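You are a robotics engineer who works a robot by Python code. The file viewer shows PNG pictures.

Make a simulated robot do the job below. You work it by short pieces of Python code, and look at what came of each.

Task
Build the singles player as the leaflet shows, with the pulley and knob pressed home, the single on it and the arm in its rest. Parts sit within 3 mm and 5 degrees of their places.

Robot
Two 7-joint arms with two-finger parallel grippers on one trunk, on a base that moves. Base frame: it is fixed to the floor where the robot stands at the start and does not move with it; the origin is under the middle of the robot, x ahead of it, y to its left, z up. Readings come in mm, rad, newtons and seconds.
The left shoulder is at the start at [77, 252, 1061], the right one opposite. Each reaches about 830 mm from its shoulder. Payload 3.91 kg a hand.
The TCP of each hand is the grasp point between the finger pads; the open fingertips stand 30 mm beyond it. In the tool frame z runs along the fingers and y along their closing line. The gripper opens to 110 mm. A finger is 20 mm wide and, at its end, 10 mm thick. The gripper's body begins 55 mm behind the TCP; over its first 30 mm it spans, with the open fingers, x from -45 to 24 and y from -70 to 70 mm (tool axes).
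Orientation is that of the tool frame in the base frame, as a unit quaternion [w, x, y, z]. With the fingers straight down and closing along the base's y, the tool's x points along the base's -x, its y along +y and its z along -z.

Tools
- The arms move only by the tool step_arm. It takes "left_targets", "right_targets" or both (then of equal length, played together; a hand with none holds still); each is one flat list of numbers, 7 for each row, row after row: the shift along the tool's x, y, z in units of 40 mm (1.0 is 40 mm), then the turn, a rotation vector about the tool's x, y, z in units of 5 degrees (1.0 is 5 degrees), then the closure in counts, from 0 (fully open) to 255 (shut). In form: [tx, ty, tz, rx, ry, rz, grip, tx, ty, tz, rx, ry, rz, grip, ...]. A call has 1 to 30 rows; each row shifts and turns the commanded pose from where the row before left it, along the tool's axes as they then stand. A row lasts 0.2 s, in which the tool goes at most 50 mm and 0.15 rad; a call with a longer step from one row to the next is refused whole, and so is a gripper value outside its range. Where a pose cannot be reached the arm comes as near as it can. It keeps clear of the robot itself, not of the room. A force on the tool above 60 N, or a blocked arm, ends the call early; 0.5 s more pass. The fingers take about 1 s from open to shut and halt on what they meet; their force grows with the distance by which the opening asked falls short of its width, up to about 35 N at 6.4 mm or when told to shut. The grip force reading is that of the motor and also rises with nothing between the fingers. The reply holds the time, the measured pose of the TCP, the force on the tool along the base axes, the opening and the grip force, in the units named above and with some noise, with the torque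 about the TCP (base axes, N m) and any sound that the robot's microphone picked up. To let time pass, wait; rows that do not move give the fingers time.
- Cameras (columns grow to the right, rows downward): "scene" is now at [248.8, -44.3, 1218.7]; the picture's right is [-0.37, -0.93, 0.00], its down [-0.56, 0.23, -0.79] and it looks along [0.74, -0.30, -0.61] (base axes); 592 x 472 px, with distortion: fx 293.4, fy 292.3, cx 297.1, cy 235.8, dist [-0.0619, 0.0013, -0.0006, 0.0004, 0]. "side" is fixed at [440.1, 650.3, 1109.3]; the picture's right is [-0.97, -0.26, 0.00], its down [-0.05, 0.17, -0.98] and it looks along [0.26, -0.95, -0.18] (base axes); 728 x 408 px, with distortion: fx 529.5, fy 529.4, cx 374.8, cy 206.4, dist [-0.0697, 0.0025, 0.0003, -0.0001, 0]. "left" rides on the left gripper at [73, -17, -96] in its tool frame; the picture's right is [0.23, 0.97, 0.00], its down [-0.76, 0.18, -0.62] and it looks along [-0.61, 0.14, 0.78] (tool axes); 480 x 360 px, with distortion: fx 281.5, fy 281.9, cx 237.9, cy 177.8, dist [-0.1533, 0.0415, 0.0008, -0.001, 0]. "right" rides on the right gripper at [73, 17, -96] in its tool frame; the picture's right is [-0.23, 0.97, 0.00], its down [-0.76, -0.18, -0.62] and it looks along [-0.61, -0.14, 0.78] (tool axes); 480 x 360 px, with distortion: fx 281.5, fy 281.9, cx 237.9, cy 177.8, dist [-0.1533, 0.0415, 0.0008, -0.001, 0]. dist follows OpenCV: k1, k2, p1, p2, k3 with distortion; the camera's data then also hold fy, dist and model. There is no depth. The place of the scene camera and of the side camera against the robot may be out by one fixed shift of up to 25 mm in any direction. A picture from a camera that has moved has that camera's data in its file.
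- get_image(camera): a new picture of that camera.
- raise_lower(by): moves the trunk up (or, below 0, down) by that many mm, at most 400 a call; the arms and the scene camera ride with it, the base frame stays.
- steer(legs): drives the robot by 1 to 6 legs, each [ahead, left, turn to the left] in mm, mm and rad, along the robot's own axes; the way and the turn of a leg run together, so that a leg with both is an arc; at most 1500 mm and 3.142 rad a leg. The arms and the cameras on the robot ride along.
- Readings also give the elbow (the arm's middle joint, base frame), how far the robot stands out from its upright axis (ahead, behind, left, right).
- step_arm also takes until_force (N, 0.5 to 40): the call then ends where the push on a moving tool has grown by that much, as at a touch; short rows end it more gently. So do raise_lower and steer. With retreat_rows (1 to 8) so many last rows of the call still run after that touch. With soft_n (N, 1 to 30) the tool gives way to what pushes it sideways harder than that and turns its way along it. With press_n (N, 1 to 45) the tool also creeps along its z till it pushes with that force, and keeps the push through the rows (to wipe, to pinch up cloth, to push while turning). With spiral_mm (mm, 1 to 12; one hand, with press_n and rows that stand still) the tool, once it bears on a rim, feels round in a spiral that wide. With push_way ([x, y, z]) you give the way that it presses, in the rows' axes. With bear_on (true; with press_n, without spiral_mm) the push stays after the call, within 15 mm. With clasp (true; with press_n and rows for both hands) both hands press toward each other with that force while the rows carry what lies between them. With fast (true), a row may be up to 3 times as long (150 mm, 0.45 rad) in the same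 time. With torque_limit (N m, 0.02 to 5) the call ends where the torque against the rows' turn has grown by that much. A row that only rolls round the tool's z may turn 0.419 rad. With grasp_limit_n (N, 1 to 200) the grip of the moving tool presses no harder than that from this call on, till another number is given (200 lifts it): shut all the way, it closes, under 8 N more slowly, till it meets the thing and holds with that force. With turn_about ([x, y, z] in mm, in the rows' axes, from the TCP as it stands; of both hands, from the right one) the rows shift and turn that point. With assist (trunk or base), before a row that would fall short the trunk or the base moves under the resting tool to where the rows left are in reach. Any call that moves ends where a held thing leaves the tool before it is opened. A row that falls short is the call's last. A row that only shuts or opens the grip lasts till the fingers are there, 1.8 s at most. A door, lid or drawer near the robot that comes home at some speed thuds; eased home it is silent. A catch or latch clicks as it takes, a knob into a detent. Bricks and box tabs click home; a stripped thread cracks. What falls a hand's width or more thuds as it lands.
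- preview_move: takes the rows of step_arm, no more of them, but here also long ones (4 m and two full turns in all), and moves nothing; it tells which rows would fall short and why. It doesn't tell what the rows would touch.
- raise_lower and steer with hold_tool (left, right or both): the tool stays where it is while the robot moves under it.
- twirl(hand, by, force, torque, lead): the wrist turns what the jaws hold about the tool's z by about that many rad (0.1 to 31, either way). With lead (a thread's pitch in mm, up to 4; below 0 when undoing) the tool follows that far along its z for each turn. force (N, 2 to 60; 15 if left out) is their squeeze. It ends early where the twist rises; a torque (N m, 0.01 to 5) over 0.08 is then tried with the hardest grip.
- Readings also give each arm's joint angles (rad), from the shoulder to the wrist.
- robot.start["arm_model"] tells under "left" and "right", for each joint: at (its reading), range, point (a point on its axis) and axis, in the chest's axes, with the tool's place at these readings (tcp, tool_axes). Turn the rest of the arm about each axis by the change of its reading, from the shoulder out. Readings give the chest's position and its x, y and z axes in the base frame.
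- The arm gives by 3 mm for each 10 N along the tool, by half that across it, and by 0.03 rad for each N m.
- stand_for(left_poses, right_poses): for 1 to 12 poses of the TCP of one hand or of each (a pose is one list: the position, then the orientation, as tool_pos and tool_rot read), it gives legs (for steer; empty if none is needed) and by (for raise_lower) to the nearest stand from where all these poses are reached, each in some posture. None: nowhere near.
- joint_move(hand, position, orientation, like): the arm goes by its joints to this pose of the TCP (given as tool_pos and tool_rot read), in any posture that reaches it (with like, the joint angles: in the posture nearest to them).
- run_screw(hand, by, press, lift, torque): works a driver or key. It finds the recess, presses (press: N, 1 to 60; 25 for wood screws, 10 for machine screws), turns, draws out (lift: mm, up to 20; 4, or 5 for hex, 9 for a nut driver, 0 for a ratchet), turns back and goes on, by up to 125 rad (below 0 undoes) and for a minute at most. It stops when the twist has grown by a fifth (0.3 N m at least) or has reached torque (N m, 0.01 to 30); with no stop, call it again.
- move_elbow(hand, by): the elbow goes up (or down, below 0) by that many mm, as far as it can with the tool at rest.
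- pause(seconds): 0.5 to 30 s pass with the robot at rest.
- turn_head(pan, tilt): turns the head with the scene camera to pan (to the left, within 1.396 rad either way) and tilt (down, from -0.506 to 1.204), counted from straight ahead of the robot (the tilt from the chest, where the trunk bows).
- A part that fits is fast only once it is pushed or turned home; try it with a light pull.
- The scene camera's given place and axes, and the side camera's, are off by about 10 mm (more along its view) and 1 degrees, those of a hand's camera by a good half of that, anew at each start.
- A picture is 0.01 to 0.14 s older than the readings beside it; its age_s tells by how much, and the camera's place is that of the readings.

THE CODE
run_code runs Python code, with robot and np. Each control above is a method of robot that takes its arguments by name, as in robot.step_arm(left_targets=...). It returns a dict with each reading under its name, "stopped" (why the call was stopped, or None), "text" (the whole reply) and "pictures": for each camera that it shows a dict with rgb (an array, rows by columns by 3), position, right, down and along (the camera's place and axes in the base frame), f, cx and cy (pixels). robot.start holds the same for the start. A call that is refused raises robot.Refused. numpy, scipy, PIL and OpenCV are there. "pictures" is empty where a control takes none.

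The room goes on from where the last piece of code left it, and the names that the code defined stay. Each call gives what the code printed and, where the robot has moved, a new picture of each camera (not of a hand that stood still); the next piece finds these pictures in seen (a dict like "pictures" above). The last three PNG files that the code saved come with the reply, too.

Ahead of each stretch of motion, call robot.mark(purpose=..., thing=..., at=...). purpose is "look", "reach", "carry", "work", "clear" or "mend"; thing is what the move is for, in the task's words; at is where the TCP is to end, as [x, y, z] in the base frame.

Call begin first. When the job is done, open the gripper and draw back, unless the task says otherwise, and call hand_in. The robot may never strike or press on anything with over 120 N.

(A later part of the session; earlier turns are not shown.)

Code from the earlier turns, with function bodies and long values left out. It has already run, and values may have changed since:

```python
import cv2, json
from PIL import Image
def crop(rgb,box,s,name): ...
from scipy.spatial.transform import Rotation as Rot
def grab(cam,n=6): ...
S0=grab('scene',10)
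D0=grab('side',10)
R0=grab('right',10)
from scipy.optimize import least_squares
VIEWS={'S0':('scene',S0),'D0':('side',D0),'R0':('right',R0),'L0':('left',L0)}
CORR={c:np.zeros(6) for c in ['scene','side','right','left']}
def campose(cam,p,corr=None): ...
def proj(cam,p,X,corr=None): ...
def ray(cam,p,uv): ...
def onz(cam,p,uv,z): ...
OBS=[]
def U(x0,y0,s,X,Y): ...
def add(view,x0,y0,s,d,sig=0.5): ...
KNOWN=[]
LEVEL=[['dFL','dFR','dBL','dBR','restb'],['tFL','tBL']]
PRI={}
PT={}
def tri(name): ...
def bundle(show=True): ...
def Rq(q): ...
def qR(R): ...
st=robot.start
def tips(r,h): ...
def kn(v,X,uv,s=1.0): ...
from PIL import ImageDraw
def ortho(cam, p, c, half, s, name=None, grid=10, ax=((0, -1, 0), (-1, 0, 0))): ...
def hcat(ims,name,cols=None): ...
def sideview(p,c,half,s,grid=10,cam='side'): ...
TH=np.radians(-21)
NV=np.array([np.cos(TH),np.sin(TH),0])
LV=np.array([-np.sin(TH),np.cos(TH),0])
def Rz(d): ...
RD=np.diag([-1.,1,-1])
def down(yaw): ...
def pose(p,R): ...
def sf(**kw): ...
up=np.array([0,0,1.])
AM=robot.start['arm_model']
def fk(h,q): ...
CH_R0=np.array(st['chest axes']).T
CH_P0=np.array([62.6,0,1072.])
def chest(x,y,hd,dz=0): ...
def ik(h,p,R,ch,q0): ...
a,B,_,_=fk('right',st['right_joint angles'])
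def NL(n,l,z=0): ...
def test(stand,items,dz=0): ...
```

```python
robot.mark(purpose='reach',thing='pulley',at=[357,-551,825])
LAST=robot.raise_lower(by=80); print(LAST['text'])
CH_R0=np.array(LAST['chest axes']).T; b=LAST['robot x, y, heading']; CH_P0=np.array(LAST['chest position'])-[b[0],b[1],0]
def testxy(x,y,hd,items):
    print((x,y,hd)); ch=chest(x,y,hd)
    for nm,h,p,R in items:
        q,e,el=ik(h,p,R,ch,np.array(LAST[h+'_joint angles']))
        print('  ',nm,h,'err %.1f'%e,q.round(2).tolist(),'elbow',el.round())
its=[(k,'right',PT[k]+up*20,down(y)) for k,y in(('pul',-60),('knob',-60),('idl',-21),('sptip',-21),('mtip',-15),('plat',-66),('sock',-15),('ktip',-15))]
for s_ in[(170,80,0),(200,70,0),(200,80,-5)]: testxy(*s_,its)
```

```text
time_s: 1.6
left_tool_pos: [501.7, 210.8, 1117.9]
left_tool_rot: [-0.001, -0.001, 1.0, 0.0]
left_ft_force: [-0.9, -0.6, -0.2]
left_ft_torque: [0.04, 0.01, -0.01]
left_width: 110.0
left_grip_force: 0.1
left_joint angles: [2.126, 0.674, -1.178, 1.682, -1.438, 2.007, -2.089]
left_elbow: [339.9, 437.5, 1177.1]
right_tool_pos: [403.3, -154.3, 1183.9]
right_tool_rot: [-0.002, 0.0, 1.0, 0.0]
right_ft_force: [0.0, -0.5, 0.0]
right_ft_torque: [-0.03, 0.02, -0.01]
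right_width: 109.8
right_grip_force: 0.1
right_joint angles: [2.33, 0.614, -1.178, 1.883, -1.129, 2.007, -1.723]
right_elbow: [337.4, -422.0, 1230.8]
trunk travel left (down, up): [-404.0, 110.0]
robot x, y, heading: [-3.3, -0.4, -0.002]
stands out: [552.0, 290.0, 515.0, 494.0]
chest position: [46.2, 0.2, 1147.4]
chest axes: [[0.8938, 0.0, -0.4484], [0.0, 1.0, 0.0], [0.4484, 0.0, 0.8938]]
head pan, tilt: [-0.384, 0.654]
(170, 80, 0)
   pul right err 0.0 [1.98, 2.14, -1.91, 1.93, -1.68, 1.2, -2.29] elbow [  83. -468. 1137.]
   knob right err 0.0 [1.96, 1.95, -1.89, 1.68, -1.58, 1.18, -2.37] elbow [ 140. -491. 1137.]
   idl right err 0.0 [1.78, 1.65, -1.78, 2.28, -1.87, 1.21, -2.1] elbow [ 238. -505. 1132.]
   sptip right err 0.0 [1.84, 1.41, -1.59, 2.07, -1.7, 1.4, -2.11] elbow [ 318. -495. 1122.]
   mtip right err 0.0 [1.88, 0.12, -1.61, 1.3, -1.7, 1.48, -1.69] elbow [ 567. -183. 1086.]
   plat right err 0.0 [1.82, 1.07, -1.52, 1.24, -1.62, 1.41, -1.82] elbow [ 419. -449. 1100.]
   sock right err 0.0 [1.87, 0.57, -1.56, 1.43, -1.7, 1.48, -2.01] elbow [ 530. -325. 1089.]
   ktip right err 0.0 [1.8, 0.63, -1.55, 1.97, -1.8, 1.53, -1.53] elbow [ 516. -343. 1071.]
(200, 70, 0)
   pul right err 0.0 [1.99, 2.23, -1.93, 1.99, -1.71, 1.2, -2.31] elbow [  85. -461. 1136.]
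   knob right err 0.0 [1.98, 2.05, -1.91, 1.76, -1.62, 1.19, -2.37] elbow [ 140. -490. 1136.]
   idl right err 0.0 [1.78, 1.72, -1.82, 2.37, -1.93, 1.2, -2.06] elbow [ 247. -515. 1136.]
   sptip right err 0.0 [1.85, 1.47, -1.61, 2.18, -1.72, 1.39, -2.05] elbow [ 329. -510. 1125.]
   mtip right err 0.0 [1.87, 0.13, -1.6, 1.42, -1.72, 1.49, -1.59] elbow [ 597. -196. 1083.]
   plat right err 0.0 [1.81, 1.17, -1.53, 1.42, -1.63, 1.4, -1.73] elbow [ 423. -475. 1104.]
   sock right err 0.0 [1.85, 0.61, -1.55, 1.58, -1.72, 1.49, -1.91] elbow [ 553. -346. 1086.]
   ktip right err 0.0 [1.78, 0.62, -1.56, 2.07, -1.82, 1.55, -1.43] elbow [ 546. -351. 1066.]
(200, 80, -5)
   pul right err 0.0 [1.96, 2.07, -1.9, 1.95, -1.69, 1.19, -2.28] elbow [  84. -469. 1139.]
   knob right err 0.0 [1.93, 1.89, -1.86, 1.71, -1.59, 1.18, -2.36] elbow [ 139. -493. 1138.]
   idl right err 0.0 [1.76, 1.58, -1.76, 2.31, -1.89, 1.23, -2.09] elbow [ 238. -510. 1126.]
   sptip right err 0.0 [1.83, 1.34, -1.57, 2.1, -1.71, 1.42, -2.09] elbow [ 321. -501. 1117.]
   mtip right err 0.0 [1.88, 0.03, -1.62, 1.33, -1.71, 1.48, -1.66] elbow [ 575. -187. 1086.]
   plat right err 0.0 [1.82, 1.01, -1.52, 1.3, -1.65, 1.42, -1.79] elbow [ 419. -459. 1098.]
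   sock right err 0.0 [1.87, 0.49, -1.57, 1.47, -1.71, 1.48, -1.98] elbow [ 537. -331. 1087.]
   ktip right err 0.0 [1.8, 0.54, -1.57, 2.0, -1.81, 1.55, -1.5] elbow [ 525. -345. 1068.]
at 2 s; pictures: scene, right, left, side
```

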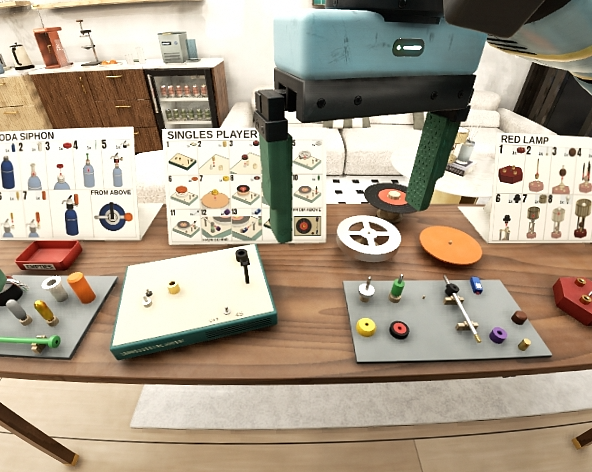

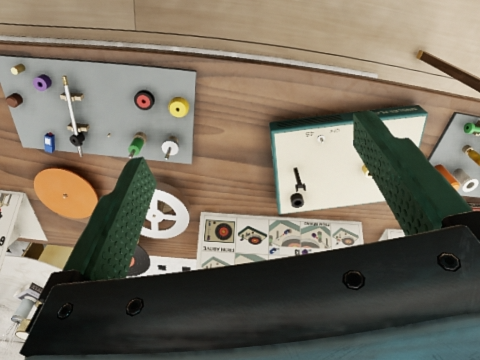

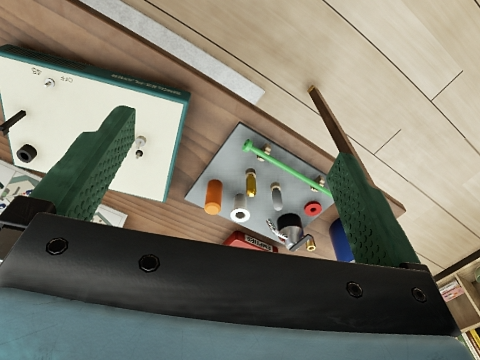

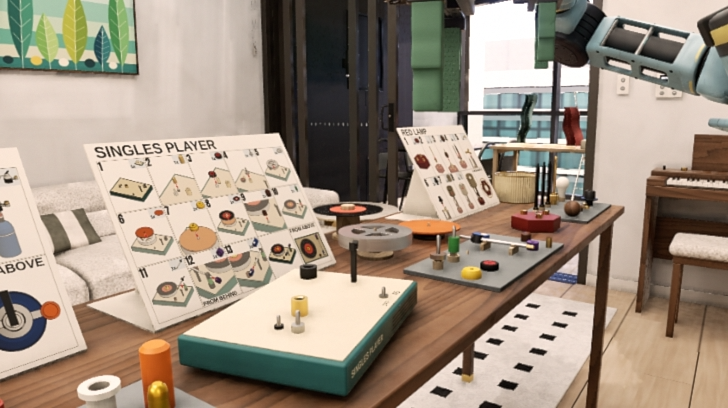

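```python
def snap(tag,cams=('scene','right','left'),n=4):
    for c in cams: VIEWS[{'scene':'S','right':'R','left':'L','side':'D'}[c]+str(tag)]=(c,grab(c,n))
snap(1)
LAST=robot.steer(legs=[[190,85,0]]); print(LAST['text'])
LAST=robot.turn_head(pan=-0.55,tilt=1.0); print(LAST['text'])
snap(2)
```

```text
time_s: 3.6
left_tool_pos: [692.9, 291.6, 1118.6]
left_tool_rot: [0.0, 0.006, 1.0, -0.001]
left_ft_force: [0.4, -0.1, -0.1]
left_ft_torque: [-0.01, 0.01, -0.03]
left_width: 110.0
left_grip_force: 0.0
left_joint angles: [2.128, 0.674, -1.178, 1.682, -1.44, 2.007, -2.091]
left_elbow: [531.0, 520.8, 1176.4]
right_tool_pos: [591.0, -76.0, 1184.5]
right_tool_rot: [-0.001, 0.005, 1.0, -0.001]
right_ft_force: [0.7, -0.3, 0.1]
right_ft_torque: [0.0, 0.03, -0.01]
right_width: 109.8
right_grip_force: 0.1
right_joint angles: [2.332, 0.614, -1.178, 1.883, -1.127, 2.009, -1.723]
right_elbow: [519.6, -339.5, 1232.7]
trunk travel left (down, up): [-402.0, 113.0]
robot x, y, heading: [187.0, 84.7, -0.009]
stands out: [553.0, 290.0, 515.0, 493.0]
chest position: [234.0, 82.8, 1145.4]
chest axes: [[0.8936, -0.0091, -0.4487], [0.01, 0.9999, -0.0002], [0.4487, -0.0043, 0.8937]]
head pan, tilt: [-0.384, 0.654]
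time_s: 4.9
left_tool_pos: [692.6, 291.6, 1119.1]
left_tool_rot: [0.0, 0.006, 1.0, -0.001]
left_ft_force: [0.4, 0.0, -0.7]
left_ft_torque: [0.02, 0.0, 0.0]
left_width: 110.0
left_grip_force: 0.1
left_joint angles: [2.128, 0.674, -1.178, 1.682, -1.44, 2.007, -2.091]
left_elbow: [531.0, 520.8, 1176.4]
right_tool_pos: [590.6, -76.1, 1184.8]
right_tool_rot: [-0.001, 0.005, 1.0, -0.001]
right_ft_force: [-0.2, 0.4, 1.0]
right_ft_torque: [0.0, -0.02, -0.02]
right_width: 109.8
right_grip_force: 0.1
right_joint angles: [2.332, 0.614, -1.176, 1.883, -1.127, 2.009, -1.723]
right_elbow: [519.3, -340.0, 1230.4]
trunk travel left (down, up): [-402.0, 113.0]
robot x, y, heading: [187.3, 84.8, -0.009]
stands out: [552.0, 290.0, 515.0, 493.0]
chest position: [233.7, 82.7, 1145.5]
chest axes: [[0.8939, -0.009, -0.4482], [0.0101, 0.9999, 0.0], [0.4481, -0.0045, 0.894]]
head pan, tilt: [-0.548, 1.0]
at 5 s; pictures: scene, right, left, side
```

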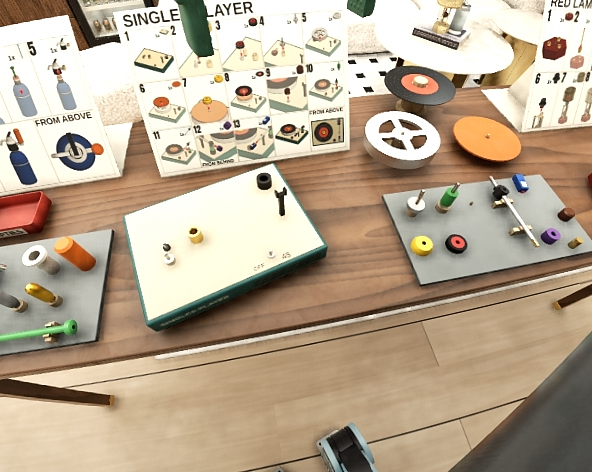

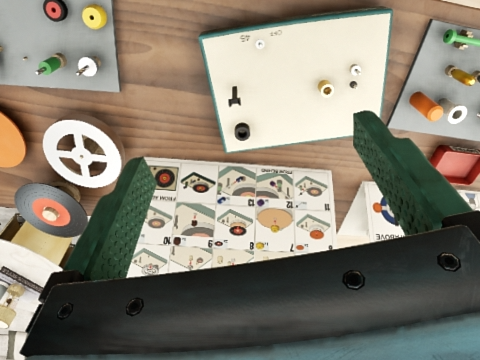

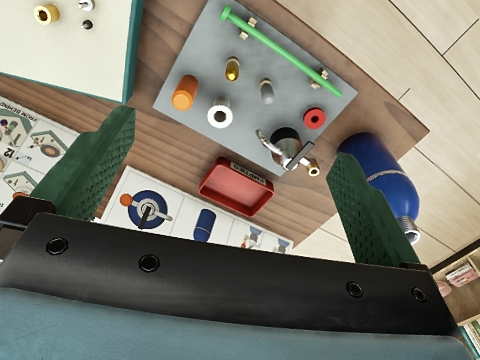

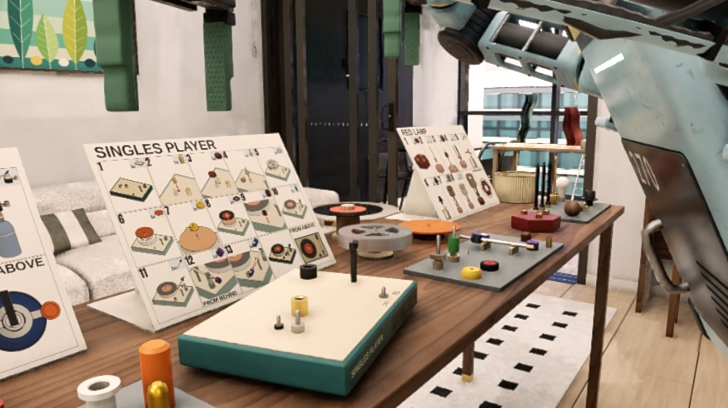

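```python
def campose(cam,p,corr=None):
    corr=corr or CORR; c=corr[cam]
    if '_R' not in p:
        R=np.array([p['right'],p['down'],p['along']],float).T
        u,_,vt=np.linalg.svd(R); p['_R']=u@vt
    R=p['_R']; v=corr.get(id(p),p.get('_v',np.zeros(6)))
    return np.array(p['position'],float)+R@c[:3]+v[:3], Rot.from_rotvec(v[3:]).as_matrix()@R@Rot.from_rotvec(c[3:]).as_matrix()
def grab(cam,n=4):
    ps=[robot.get_image(camera=cam)['pictures'][cam] for i in range(n)]
    p=dict(ps[-1]); p['rgb']=np.mean([np.asarray(a['rgb'],float) for a in ps],0).round().astype(np.uint8)
    for k in('position','right','down','along'): p[k]=np.mean([a[k] for a in ps],0)
    return p
PATCH={}
def patches(v,names,name,h=10,s=10,cols=6):
    cam,p=VIEWS[v]; ims=[]; PATCH[v]=[]; H,W=p['rgb'].shape[:2]
    for n in names:
        uv=proj(cam,p,PT[n])[0]
        if not(0<=uv[0]<W and 0<=uv[1]<H): continue
        g=(np.arange(2*h*s)+.5)/s-h; mx,my=np.meshgrid(g+uv[0],g+uv[1])
        im=Image.fromarray(cv2.remap(p['rgb'],mx.astype(np.float32),my.astype(np.float32),cv2.INTER_CUBIC)); d=ImageDraw.Draw(im); c=h*s
        for a,b in((4,12),(-12,-4)): d.line([(c+a,c),(c+b,c)],fill=(0,255,255)); d.line([(c,c+a),(c,c+b)],fill=(0,255,255))
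        d.text((3,3),n,fill=(255,0,255)); k=len(ims); PATCH[v].append((n,uv,np.array([(k%cols)*2*c+c,(k//cols)*2*c+c]),s)); ims.append(im)
    hcat(ims,name,min(cols,len(ims)))
def addp(v,d,sig=0.5):
    for n,uv,c,s in PATCH[v]:
        if n in d: OBS.append((v,n,uv+(np.array(d[n])-c)/s,sig))
patches('S2',list(PT),'a.png'); patches('R2',list(PT),'b.png')
crop(VIEWS['S2'][1]['rgb'],(110,0,360,180),6,'c.png')
print([robot.get_image(camera='right')['pictures']['right']['position'] for i in range(3)])
```

```text
[array([ 518.1,  -58.2, 1281.5]), array([ 518.1,  -58.2, 1281.5]), array([ 518.1,  -58.2, 1281.5])]
at 5 s; pictures: a.png, b.png, c.png
```

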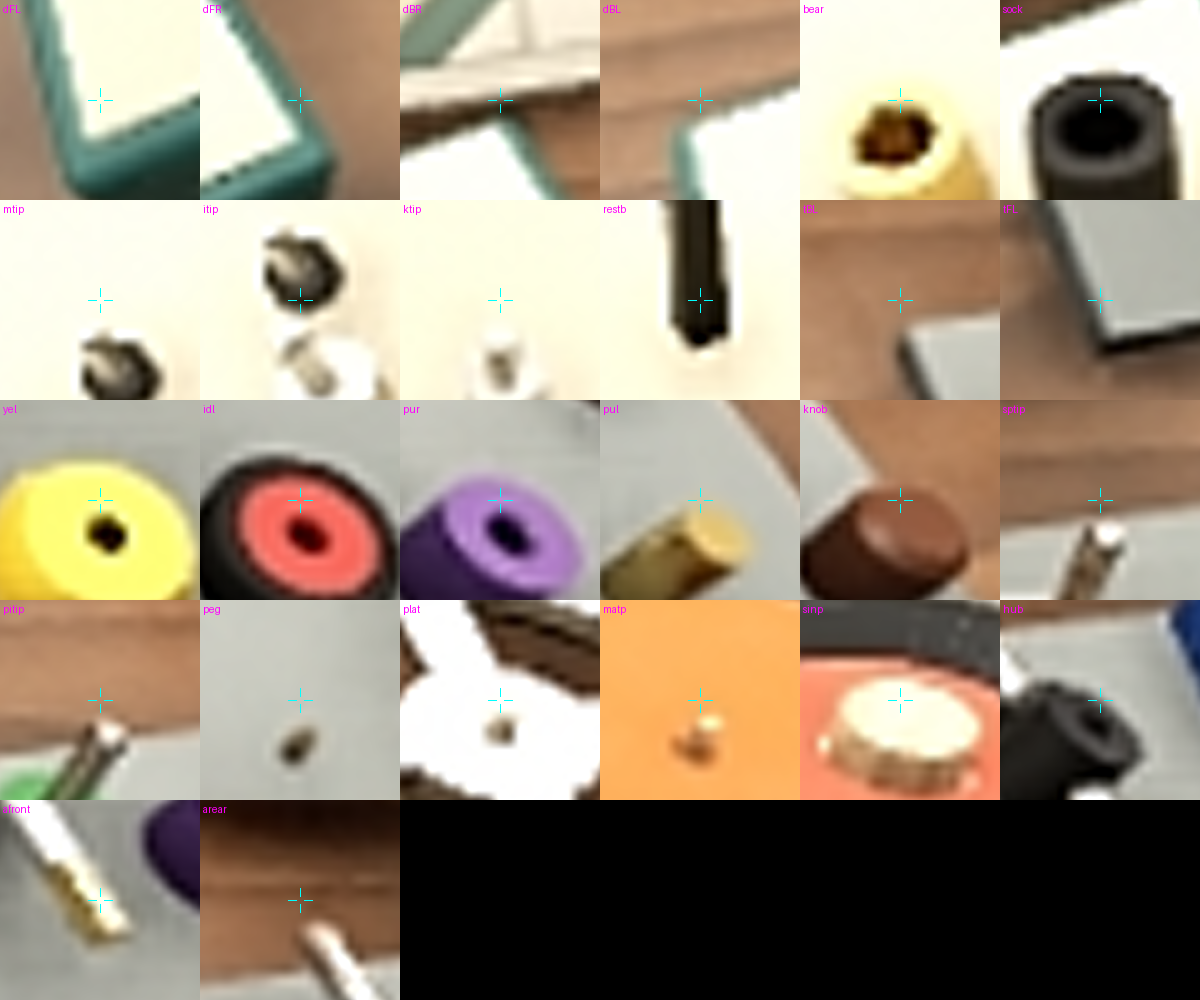

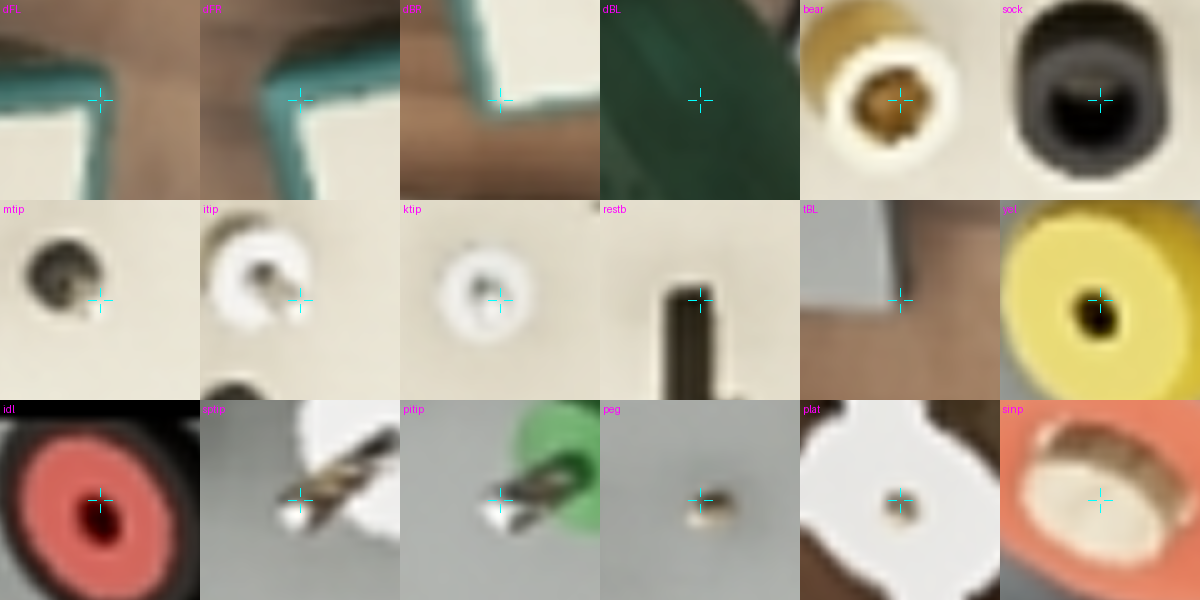

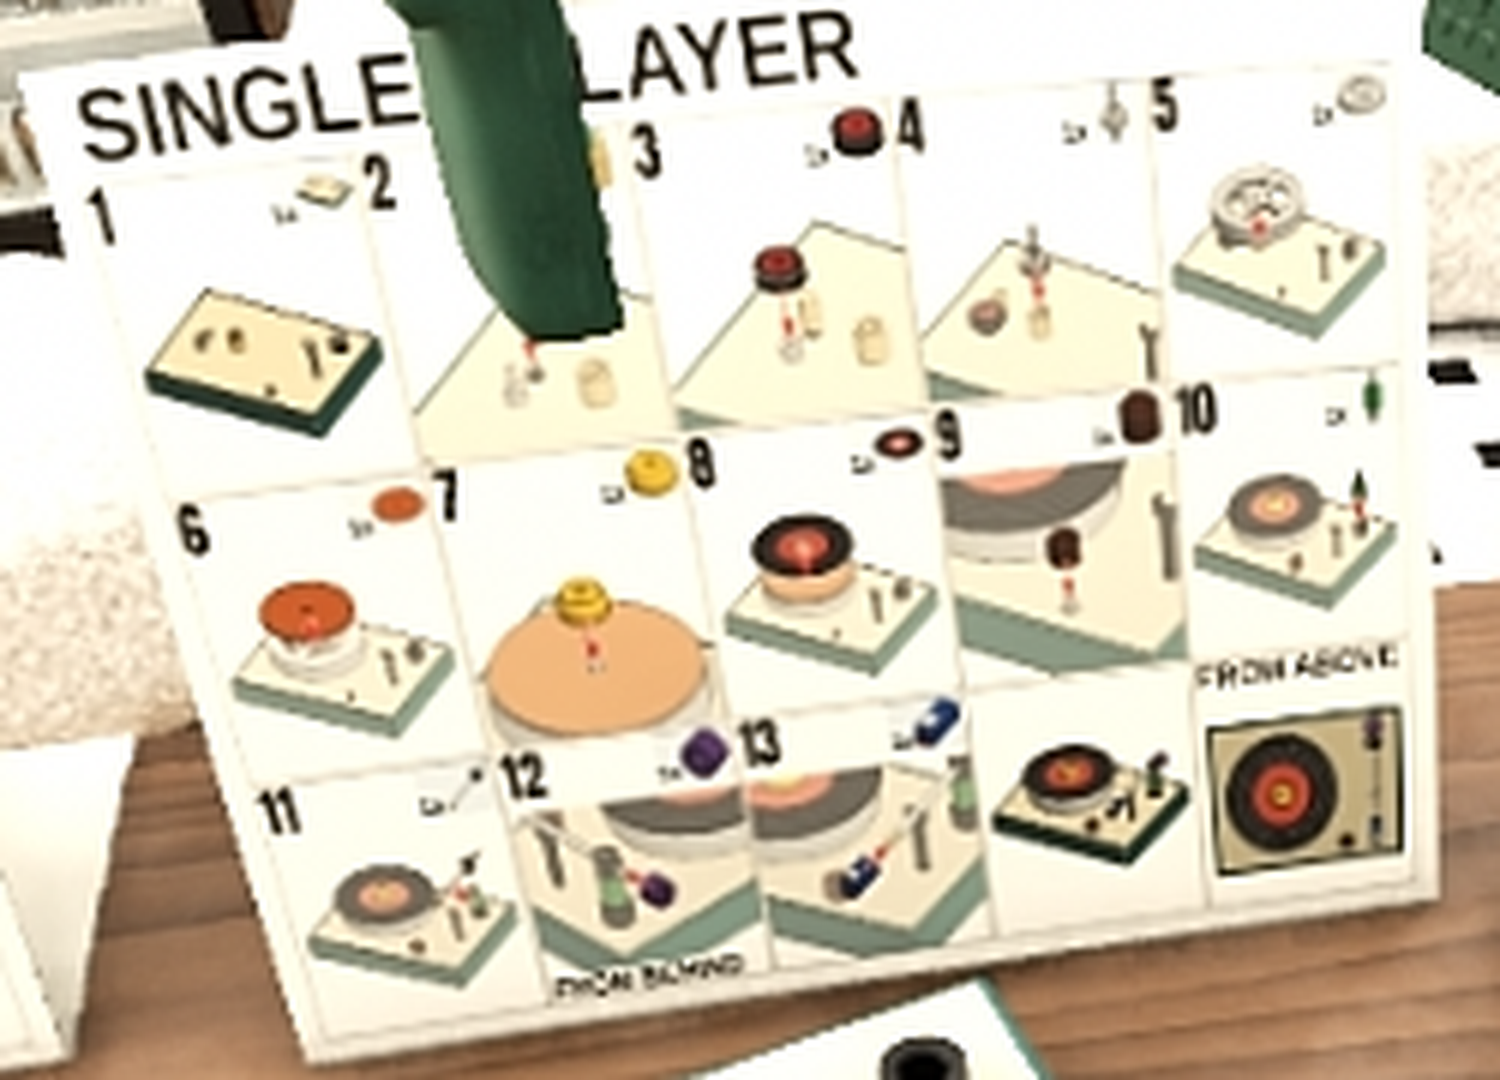

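```python
addp('S2',dict(dFL=(86,142),dFR=(303,140),dBR=(502,122),dBL=(688,131),bear=(895,136),sock=(1099,128),tBL=(904,326),tFL=(1107,337),yel=(106,535),idl=(309,536),pur=(511,536),pul=(716,537),knob=(912,528),sptip=(1106,533),pitip=(110,733),plat=(503,728),matp=(708,722),sinp=(909,718),hub=(1093,727),afront=(114,938),arear=(316,926)))
addp('R2',dict(dFL=(90,107),dFR=(294,111),dBR=(494,106),bear=(892,104),sock=(1093,109),tBL=(894,312),yel=(1096,314),idl=(99,522),sptip=(293,516),pitip=(497,516),peg=(707,515),plat=(899,510),sinp=(1093,514)))
from scipy.sparse import lil_matrix
VSIG={}  # per view (mm, rad)
def vsig(v):
    if v in VSIG: return VSIG[v]
    return {'S':(6,.006),'D':(.01,1e-5)}.get(v[0],(.5,.002))
def bundle(show=True,only=None):
    from collections import Counter
    cnt=Counter(o[1] for o in OBS); names=[k for k in cnt if cnt[k]>1 or k in PRI]
    cams=list(CORR); byv={}
    for v,k,uv,s in OBS:
        if k in names: byv.setdefault(v,[]).append((names.index(k),uv,s))
    vs=list(byv); o=24+6*len(vs)
    byv={v:(np.array([a[0] for a in l]),np.array([a[1] for a in l]),np.array([a[2] for a in l])[:,None]) for v,l in byv.items()}
    x0=np.concatenate([CORR[c] for c in cams]+[VIEWS[v][1].get('_v',np.zeros(6)) for v in vs]+[PT[n] if n in PT else (tri(n) if cnt[n]>1 else PRI[n][0]) for n in names])
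    def res(x,det=False):
        corr={c:x[6*i:6*i+6] for i,c in enumerate(cams)}; X=x[o:].reshape(-1,3); out=[]; c0=dict(corr)
        for i,v in enumerate(vs):
            w=x[24+6*i:30+6*i]; corr[id(VIEWS[v][1])]=w; c0[id(VIEWS[v][1])]=np.zeros(6); a,b=vsig(v); out+= [w[:3]/a,w[3:]/b]
        for v,(I,UV,SG) in byv.items():
            e=proj(*VIEWS[v],X[I],corr)-UV
            if det: print(v,'rms %.2f'%np.sqrt((e**2).mean()),corr[id(VIEWS[v][1])][:3],[(names[a],ee.round(1).tolist()) for a,ee in zip(I,e) if np.abs(ee).max()>1],end=' | ')
            out.append((e/SG).ravel())
        for v in set(k[0] for k in KNOWN):
            ks=[k for k in KNOWN if k[0]==v]
            e=proj(*VIEWS[v],np.array([k[1] for k in ks]),c0 if v[0] in 'RL' else corr)-np.array([k[2] for k in ks]); out.append((e/np.array([k[3] for k in ks])[:,None]).ravel())
        for c in cams:
            st_,sr=(15,.0175) if c in('scene','side') else (5,.01)
            out.append(corr[c][:3]/st_); out.append(corr[c][3:]/sr)
        for g in LEVEL:
            z=np.array([X[names.index(n),2] for n in g if n in names]); out.append((z-z.mean())/0.3)
        for a,b in PLUMB:
            if a in names and b in names: out.append((X[names.index(a),:2]-X[names.index(b),:2])/0.1)
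        for n,(xx,sg) in PRI.items():
            if n in names: out.append((X[names.index(n)]-xx)/np.array(sg))
        return np.concatenate(out)
    s=least_squares(res,x0,loss='soft_l1',f_scale=1.5,x_scale='jac',max_nfev=12)
    for i,c in enumerate(cams): CORR[c]=s.x[6*i:6*i+6]
    for i,v in enumerate(vs): VIEWS[v][1]['_v']=s.x[24+6*i:30+6*i]
    for n,X in zip(names,s.x[o:].reshape(-1,3)): PT[n]=X
    if show:
        res(s.x,True); print()
        sd=np.sqrt(np.diag(np.linalg.inv(s.jac.T@s.jac)))
        for i,c in enumerate(cams): print(c,CORR[c][:3],np.degrees(CORR[c][3:]).round(2).tolist(),'sd',sd[6*i:6*i+3])
        for i,n in enumerate(names):
            if only is None or n in only: print(n,PT[n],sd[o+3*i:o+3+3*i])
PLUMB=[]
for v in('R0','L0','R1','L1'): VSIG[v]=(1.5,.003)
bundle()
from scipy.interpolate import CubicSpline, PchipInterpolator
from scipy.spatial.transform import Slerp
GR={'left':0,'right':0}
def cnt(w): return float(np.clip(255*(1-w/110),0,255))
def cur(h): return np.array(LAST[h+'_tool_pos'],float),Rq(LAST[h+'_tool_rot'])
def dense(h,wps,blend=40):
    p0,R0=cur(h); P=[p0]+[np.array(w[0],float) for w in wps]; Rs=[R0]
    for w in wps: Rs.append(w[1] if w[1] is not None else Rs[-1])
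    seg=[max(np.linalg.norm(P[i+1]-P[i]),Rot.from_matrix(Rs[i].T@Rs[i+1]).magnitude()*330,1e-3) for i in range(len(wps))]
    s=np.concatenate([[0],np.cumsum(seg)]); t=np.linspace(0,s[-1],801)
    X=np.stack([np.interp(t,s,[p[k] for p in P]) for k in range(3)],1)
    for i in range(1,len(P)-1):
        b=min(blend,seg[i-1]*.5,seg[i]*.5); m=np.abs(t-s[i])<b; u=((t[m]-s[i]+b)/(2*b))[:,None]
        A=P[i]+(P[i-1]-P[i])*b/seg[i-1]; C=P[i]+(P[i+1]-P[i])*b/seg[i]
        X[m]=(1-u)**2*A+2*u*(1-u)*P[i]+u*u*C
    return X,Slerp(s,Rot.from_matrix(Rs))(np.clip(t,0,s[-1])).as_matrix(),s[-1]
def prof(n):
    v=np.minimum(1,np.minimum(np.arange(n)+.7,n-np.arange(n)-.4)/2.5); return np.cumsum(v)/v.sum()
def torows(h,poses,grips):
    p,R=cur(h); rows=[]
    for (q,Q),g in zip(poses,grips):
        rows+=list(R.T@(q-p)/40)+list(np.degrees(Rot.from_matrix(R.T@Q).as_rotvec())/5)+[g]; p,R=q,Q
    return [float(a) for a in rows]
def plan(paths,step=42,width=None,blend=40,gfrom=0.,gto=.7):
    D={h:dense(h,w,blend) for h,w in paths.items()}; L=max(d[2] for d in D.values()); n=1
    while np.diff(np.concatenate([[0],prof(n)])).max()*L>step: n+=1
    out={}
    for h,(X,Rs,_) in D.items():
        u=prof(n); I=np.round(u*800).astype(int); g1=GR[h] if width is None or width.get(h) is None else cnt(width[h])
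        out[h+'_targets']=torows(h,[(X[i],Rs[i]) for i in I],[GR[h]+(g1-GR[h])*np.clip((a-gfrom)/(gto-gfrom),0,1) for a in u])
    return out
SKIP=('left_','right_','trunk travel','robot x','stands out','chest ','head pan','time_s')
def rep(hs=('right',)):
    for h in hs:
        p,R=cur(h); e=Rot.from_matrix(R@RD.T).as_euler('xyz',degrees=True)
        print(h,p,'rpy',e,'F',LAST[h+'_ft_force'],'T',LAST[h+'_ft_torque'],'w',LAST[h+'_width'],'g',LAST[h+'_grip_force'],'q',np.round(LAST[h+'_joint angles'],2).tolist())
    ex=[l for l in LAST['text'].split('\n') if not l.startswith(SKIP) or 'mean' in l]
    print('t',LAST['time_s'],'stopped',LAST['stopped'],ex)
def run(rows,**kw):
    global LAST
    n=len(next(iter(rows.values())))//7
    for a in range(0,n,30):
        part={k:v[7*a:7*(a+30)] for k,v in rows.items()}
        LAST=robot.step_arm(**part,**kw)
        for k,v in part.items(): GR[k.split('_')[0]]=v[-1]
        if LAST['stopped']: break
    rep([k.split('_')[0] for k in rows]); return LAST
def prev(rows):
    n=len(next(iter(rows.values())))//7; print(n,'rows:',robot.preview_move(**{k:v[:210] for k,v in rows.items()})['text'])
def go(wps,step=42,width=None,h='right',blend=40,gfrom=0.,gto=.7,**kw): return run(plan({h:wps},step,{h:width},blend,gfrom,gto),**kw)
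def grip(w,h='right',**kw): return run({h+'_targets':[0.]*6+[cnt(w)]},**kw)
rows=plan({'right':[([530,-400,1030],down(-50)),(PT['pul']*[1,1,0]+[0,0,875],down(-90))]},width={'right':36},blend=150)
prev(rows)
hcat([sideview(D0,PT[k]-[0,0,15],(40,45),4.5,5) for k in('pul','idl','yel','pur','knob','sptip','pitip','mtip','itip','bear','sock','ktip')],'a.png',4)
```

```text
S0 rms 0.19 [-1.3  1.4 -2. ] [] | D0 rms 0.24 [ 0. -0. -0.] [] | R0 rms 0.25 [ 0.3 -0.4 -0.1] [] | L0 rms 0.27 [ 0.  -0.4  0.8] [] | S2 rms 0.16 [ 3.8 -1.7 -1.1] [] | R2 rms 0.19 [-0.1  0.2  0. ] [] | 
scene [-8.3 -0.6 28.1] [-0.59, -0.11, -0.93] sd [4.3 4.4 4.4]
side [-0.1 21.4 10. ] [0.08, 0.39, 0.3] sd [1.1 1.  3.6]
right [-4.7 -4.2 -0.1] [0.3, 0.1, 0.2] sd [0.7 0.7 0.7]
left [-0.4 -2.3 -5.5] [-0.02, -0.15, -0.34] sd [1.  0.9 0.7]
dFL [607.6 151.3 828. ] [1.3 1.3 1.4]
dFR [ 585.2 -134.5  828. ] [1.4 1.1 1.4]
dBR [ 791.  -151.3  828. ] [2.5 1.5 1.5]
dBL [814.1 135.6 828. ] [2.5 1.6 1.5]
bear [702.3  39.9 850.7] [1.7 1.2 1.4]
sock [ 750.  -110.9  845.8] [2.2 1.3 1.7]
mtip [709.4  89.1 844.4] [1.8 1.4 1.5]
itip [682.6  91.2 853.8] [1.7 1.3 1.4]
ktip [612.7 -50.5 842.9] [1.4 1.2 1.4]
restb [ 673.4 -104.9  828.1] [1.8 1.3 1.5]
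tBL [ 639.4 -316.9  787.5] [2.2 1.9 1.9]
tFL [ 454.8 -245.8  787.5] [1.3 1.4 1.9]
yel [ 507.7 -295.6  804.8] [1.5 1.7 2. ]
idl [ 477.9 -351.3  803.4] [1.6 2.  2.2]
pur [ 392.6 -521.7  808.7] [1.7 3.6 2.7]
pul [ 356.6 -552.9  810.8] [1.7 4.3 2.9]
knob [ 405.5 -599.6  808.8] [1.9 4.9 3.1]
sptip [ 574.6 -332.8  856.3] [1.7 1.8 1.8]
pitip [ 551.9 -394.6  861.8] [1.7 2.2 1.9]
peg [ 528.6 -453.2  797.9] [1.9 2.8 2.4]
plat [ 722.7 -427.9  839. ] [2.8 2.8 2.3]
matp [ 639.6 -630.9  815.5] [3.  5.  2.9]
sinp [ 834.2 -581.8  860.2] [4.1 4.8 2.7]
hub [ 510.8 -516.   817.8] [2.4 4.9 4. ]
afront [ 392.7 -466.7  810.6] [1.5 3.  2.5]
arear [ 553.  -529.9  809.2] [2.3 3.9 2.7]
18 rows: every row is in reach
at 5 s; pictures: scene, side, a.png
```

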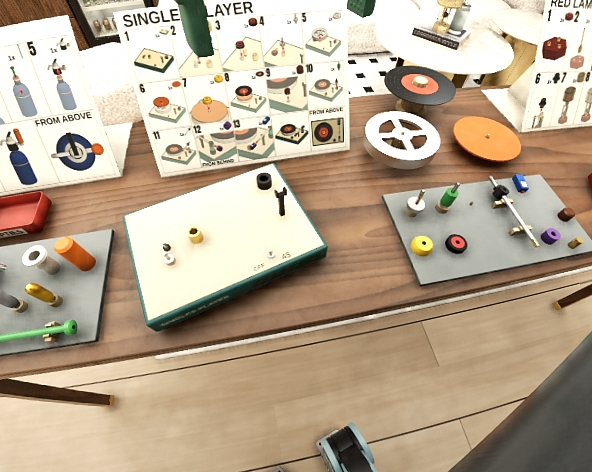

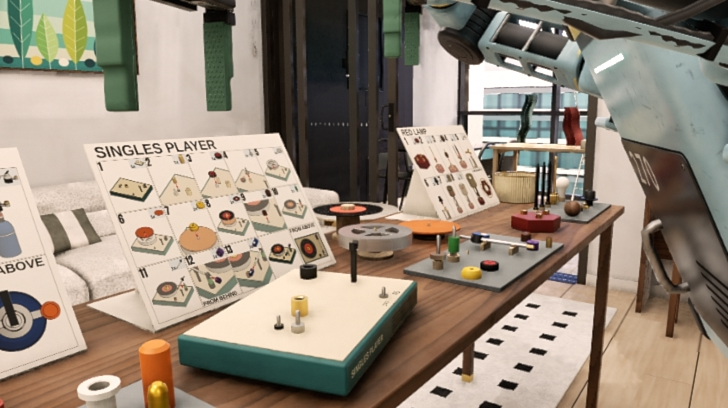

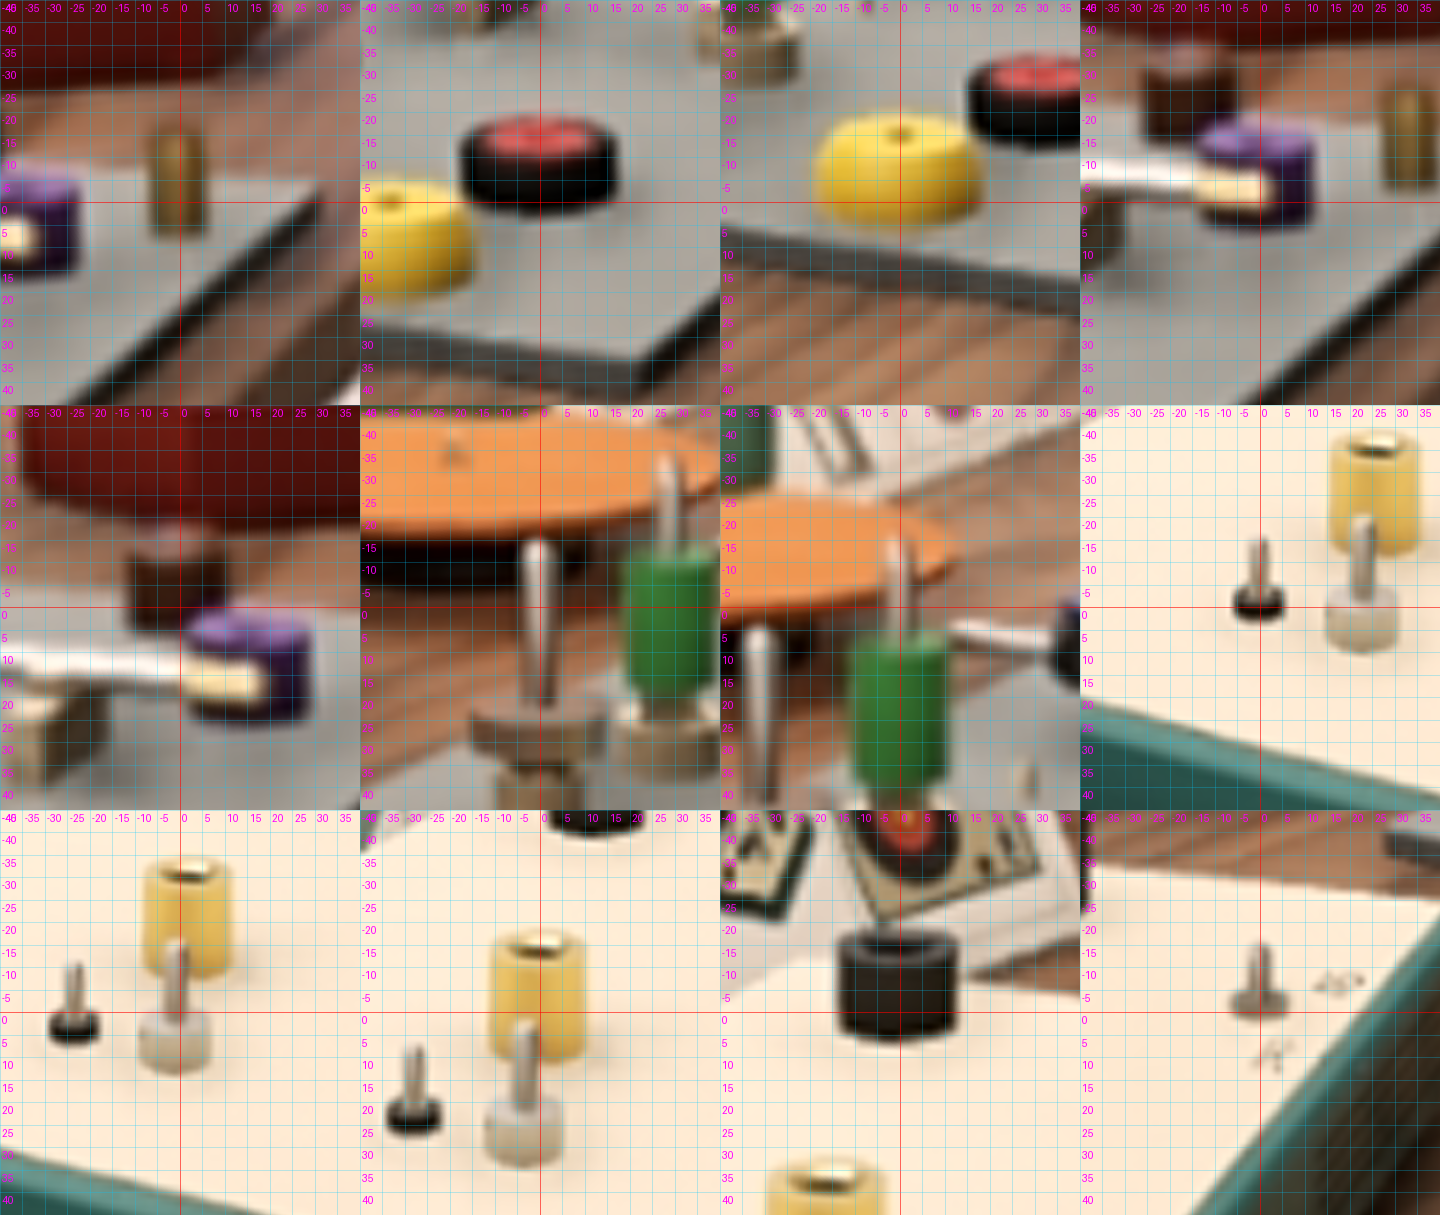

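```python
robot.mark(purpose='reach',thing='pulley',at=[357,-553,823])
run(rows); snap(3,('right','scene')); ST={3:LAST}
patches('R3',list(PT),'a.png',h=20,s=7,cols=4)
crop(VIEWS['R3'][1]['rgb'],(0,0,480,270),3,'b.png')
```

```text
right [ 357.2 -553.1  874.1] rpy [  0.2   0.2 -89.8] F [-0.3, -0.6, -0.2] T [0.01, 0.01, 0.03] w 37.1 g 0.1 q [2.27, 2.25, -1.88, 1.96, -1.75, 1.52, -1.84]
t 8.9 stopped None ["right joints allow a turn about the tool's z of: [4.887, -1.047]"]
at 9 s; pictures: scene, right, side, a.png, b.png
```

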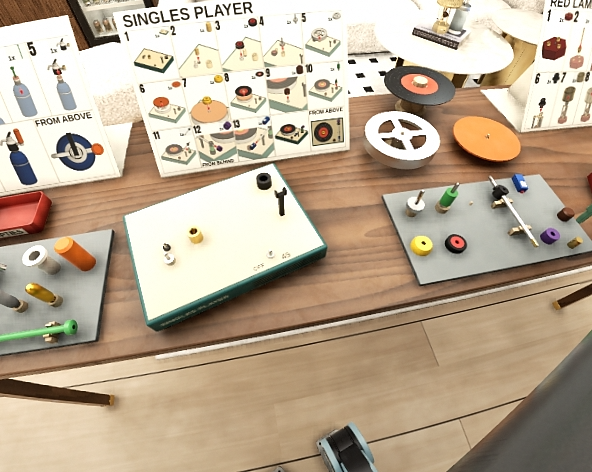

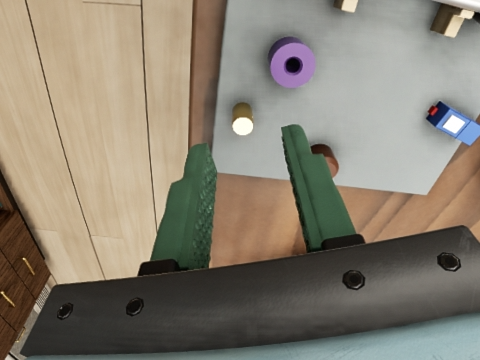

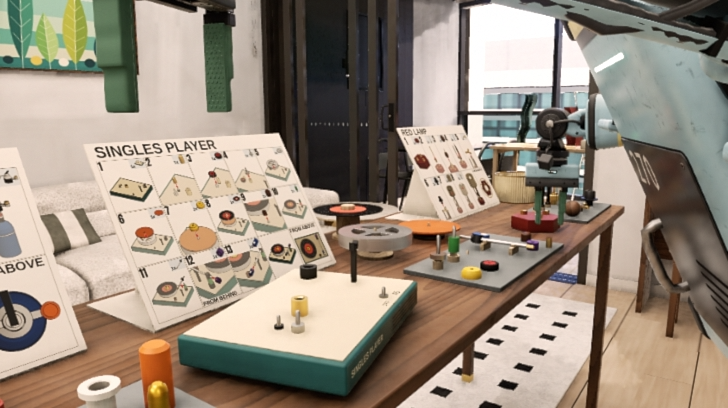

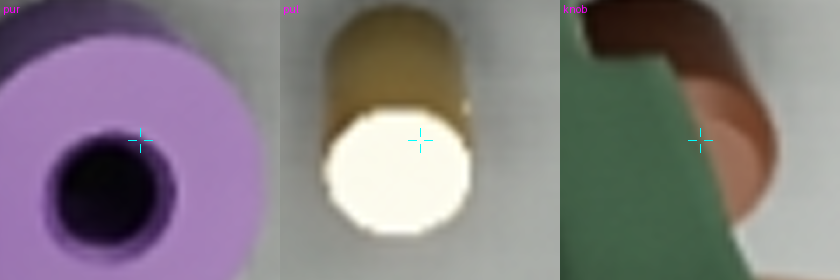

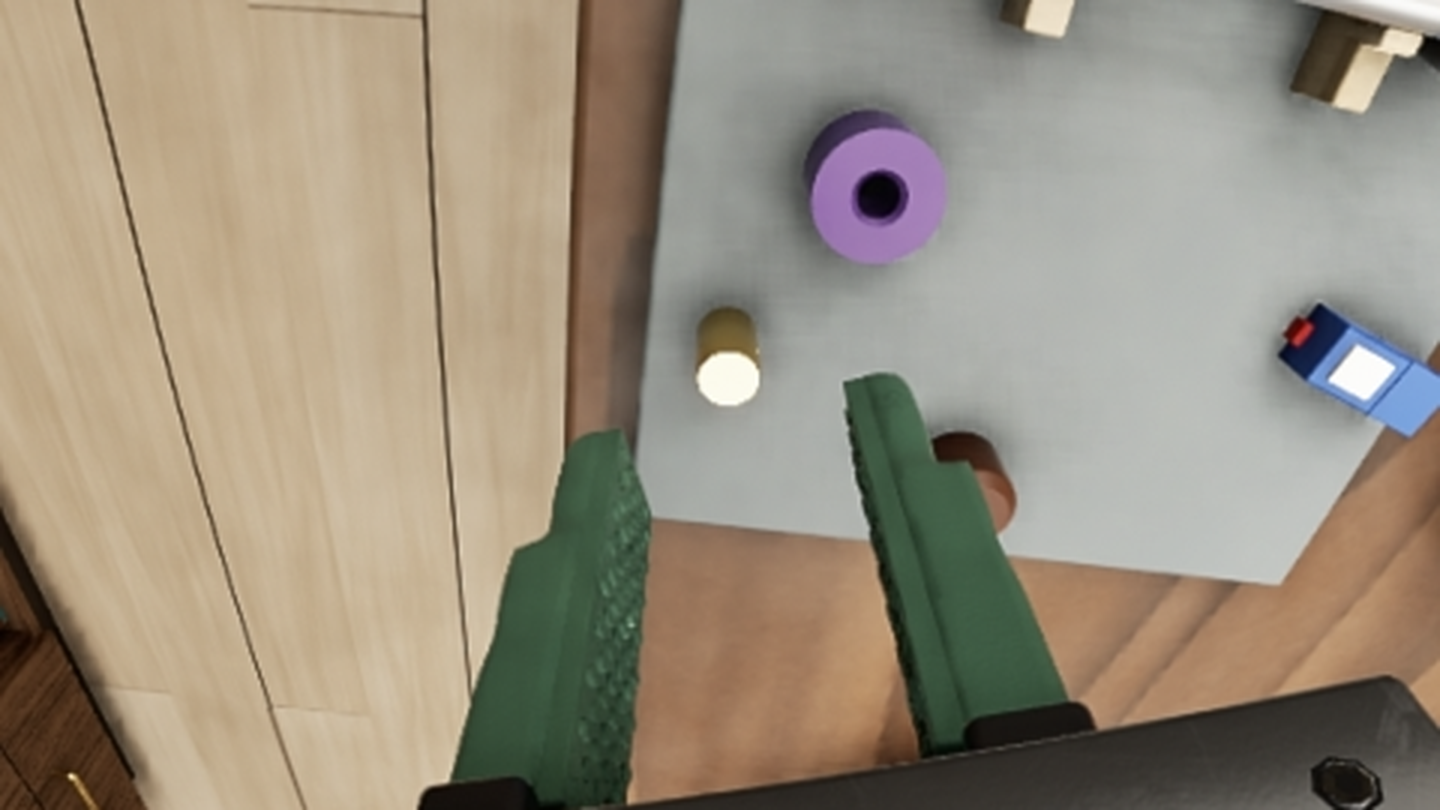

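```python
addp('R3',dict(pur=(109,197),pul=(398,172)),0.4)
T3=tips(ST[3],'right')
for X,uv in((T3[0],(621,429)),(T3[1],(651,510)),(T3[2],(844,382))):
    print(proj(*VIEWS['R3'],X)[0]-U(0,0,3,*uv)); kn('R3',X,U(0,0,3,*uv))
add('R3',0,0,3,dict(tBR=(1280,584))); add('S0',330,150,5,dict(tBR=(979,556))); LEVEL[1].append('tBR')
bundle(only=('pul','pur','knob','tBR','tFL','mtip','itip','bear','dFL'))
SKIP=SKIP+('right joints','left joints')
```

```text
[ 1.8 -1.4]
[2.3 2.3]
[ 0.3 -0.6]
S0 rms 0.19 [-1.3  1.7 -1.6] [] | D0 rms 0.26 [ 0. -0. -0.] [] | R0 rms 0.25 [-0.3 -0.3  0.6] [] | L0 rms 0.27 [ 0.  -0.5  0.7] [] | S2 rms 0.16 [ 3.7 -1.8 -1.5] [] | R2 rms 0.17 [-0.   0.1 -0. ] [] | R3 rms 0.08 [ 0.2  0.1 -0. ] [] | 
scene [-9.1 -0.7 27.6] [-0.65, 0.08, -0.88] sd [4.3 4.3 4.4]
side [-1.  21.   9.2] [0.02, 0.49, 0.29] sd [0.8 0.9 2.9]
right [-3.7 -4.2 -0.1] [0.34, -0.13, 0.23] sd [0.5 0.6 0.7]
left [-0.3 -2.2 -5.5] [-0.0, -0.2, -0.28] sd [1.  0.9 0.7]
dFL [607.8 150.8 827.2] [1.  1.1 1.1]
bear [702.4  39.2 849.9] [1.2 1.1 1.2]
mtip [709.7  88.4 843.6] [1.4 1.2 1.2]
itip [682.8  90.5 853.1] [1.3 1.2 1.2]
tFL [ 453.8 -246.7  786.5] [0.8 0.9 1.4]
pur [ 390.7 -526.5  805.9] [0.7 1.  1.5]
pul [ 354.5 -556.1  809.3] [0.7 1.2 1.7]
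knob [ 403.6 -603.6  807.1] [1.  3.3 2.3]
tBR [ 503.2 -671.5  786.6] [1.5 2.1 1.4]
at 9 s; pictures: none, as the robot has not moved
```

```python
go([([354.5,-556.1,850],down(-90)),([354.5,-556.1,823],down(-90))],step=20)
grip(0); snap(4,('right',)); ST[4]=LAST
def tool(h,X,r=None):
    r=r or LAST; return Rq(r[h+'_tool_rot']).T@(np.array(X)-r[h+'_tool_pos'])
def circ(c,r,ax=(0,0,1),n=72):
    ax=np.array(ax,float); a=np.cross(ax,[.3,.5,.1]); a/=np.linalg.norm(a); b=np.cross(ax,a); t=np.linspace(0,2*np.pi,n)
    return np.array(c)+r*(np.outer(np.cos(t),a)+np.outer(np.sin(t),b))
def over(v,box,s,name=None,pts=()):
    cam,p=VIEWS[v]; x0,y0,x1,y1=box
    im=Image.fromarray(p['rgb']).crop(box).resize(((x1-x0)*s,(y1-y0)*s),Image.BICUBIC); d=ImageDraw.Draw(im)
    cols=[(0,255,255),(255,0,255),(255,60,0),(0,0,255)]
    for k,X in enumerate(pts):
        for u,w in proj(cam,p,X):
            a,b=(u-x0+.5)*s-.5,(w-y0+.5)*s-.5; d.ellipse([a-1,b-1,a+1,b+1],fill=cols[k%4])
    if name: im.save(name)
    return im
over('R4',(190,100,310,220),8,'a.png',[circ(PT['pul'],7),tips(LAST,'right')])
```

```text
right [ 354.  -553.1  822.2] rpy [  0.    0.  -90.3] F [1.1, 0.0, 0.2] T [-0.02, 0.0, -0.04] w 37.1 g 0.0 q [2.28, 2.23, -2.04, 1.91, -1.81, 1.37, -1.84]
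t 10.1 stopped None []
right [ 354.  -553.1  822.3] rpy [  0.    0.  -90.3] F [-0.5, 0.5, 0.7] T [-0.02, -0.01, 0.01] w 12.5 g 35.1 q [2.28, 2.23, -2.04, 1.91, -1.81, 1.37, -1.84]
t 10.9 stopped None ['left_mean force: [-0.11, 0.12, 0.11]', 'right_mean force: [-0.28, 0.21, 0.02]']
at 11 s; pictures: scene, right, side, a.png
```

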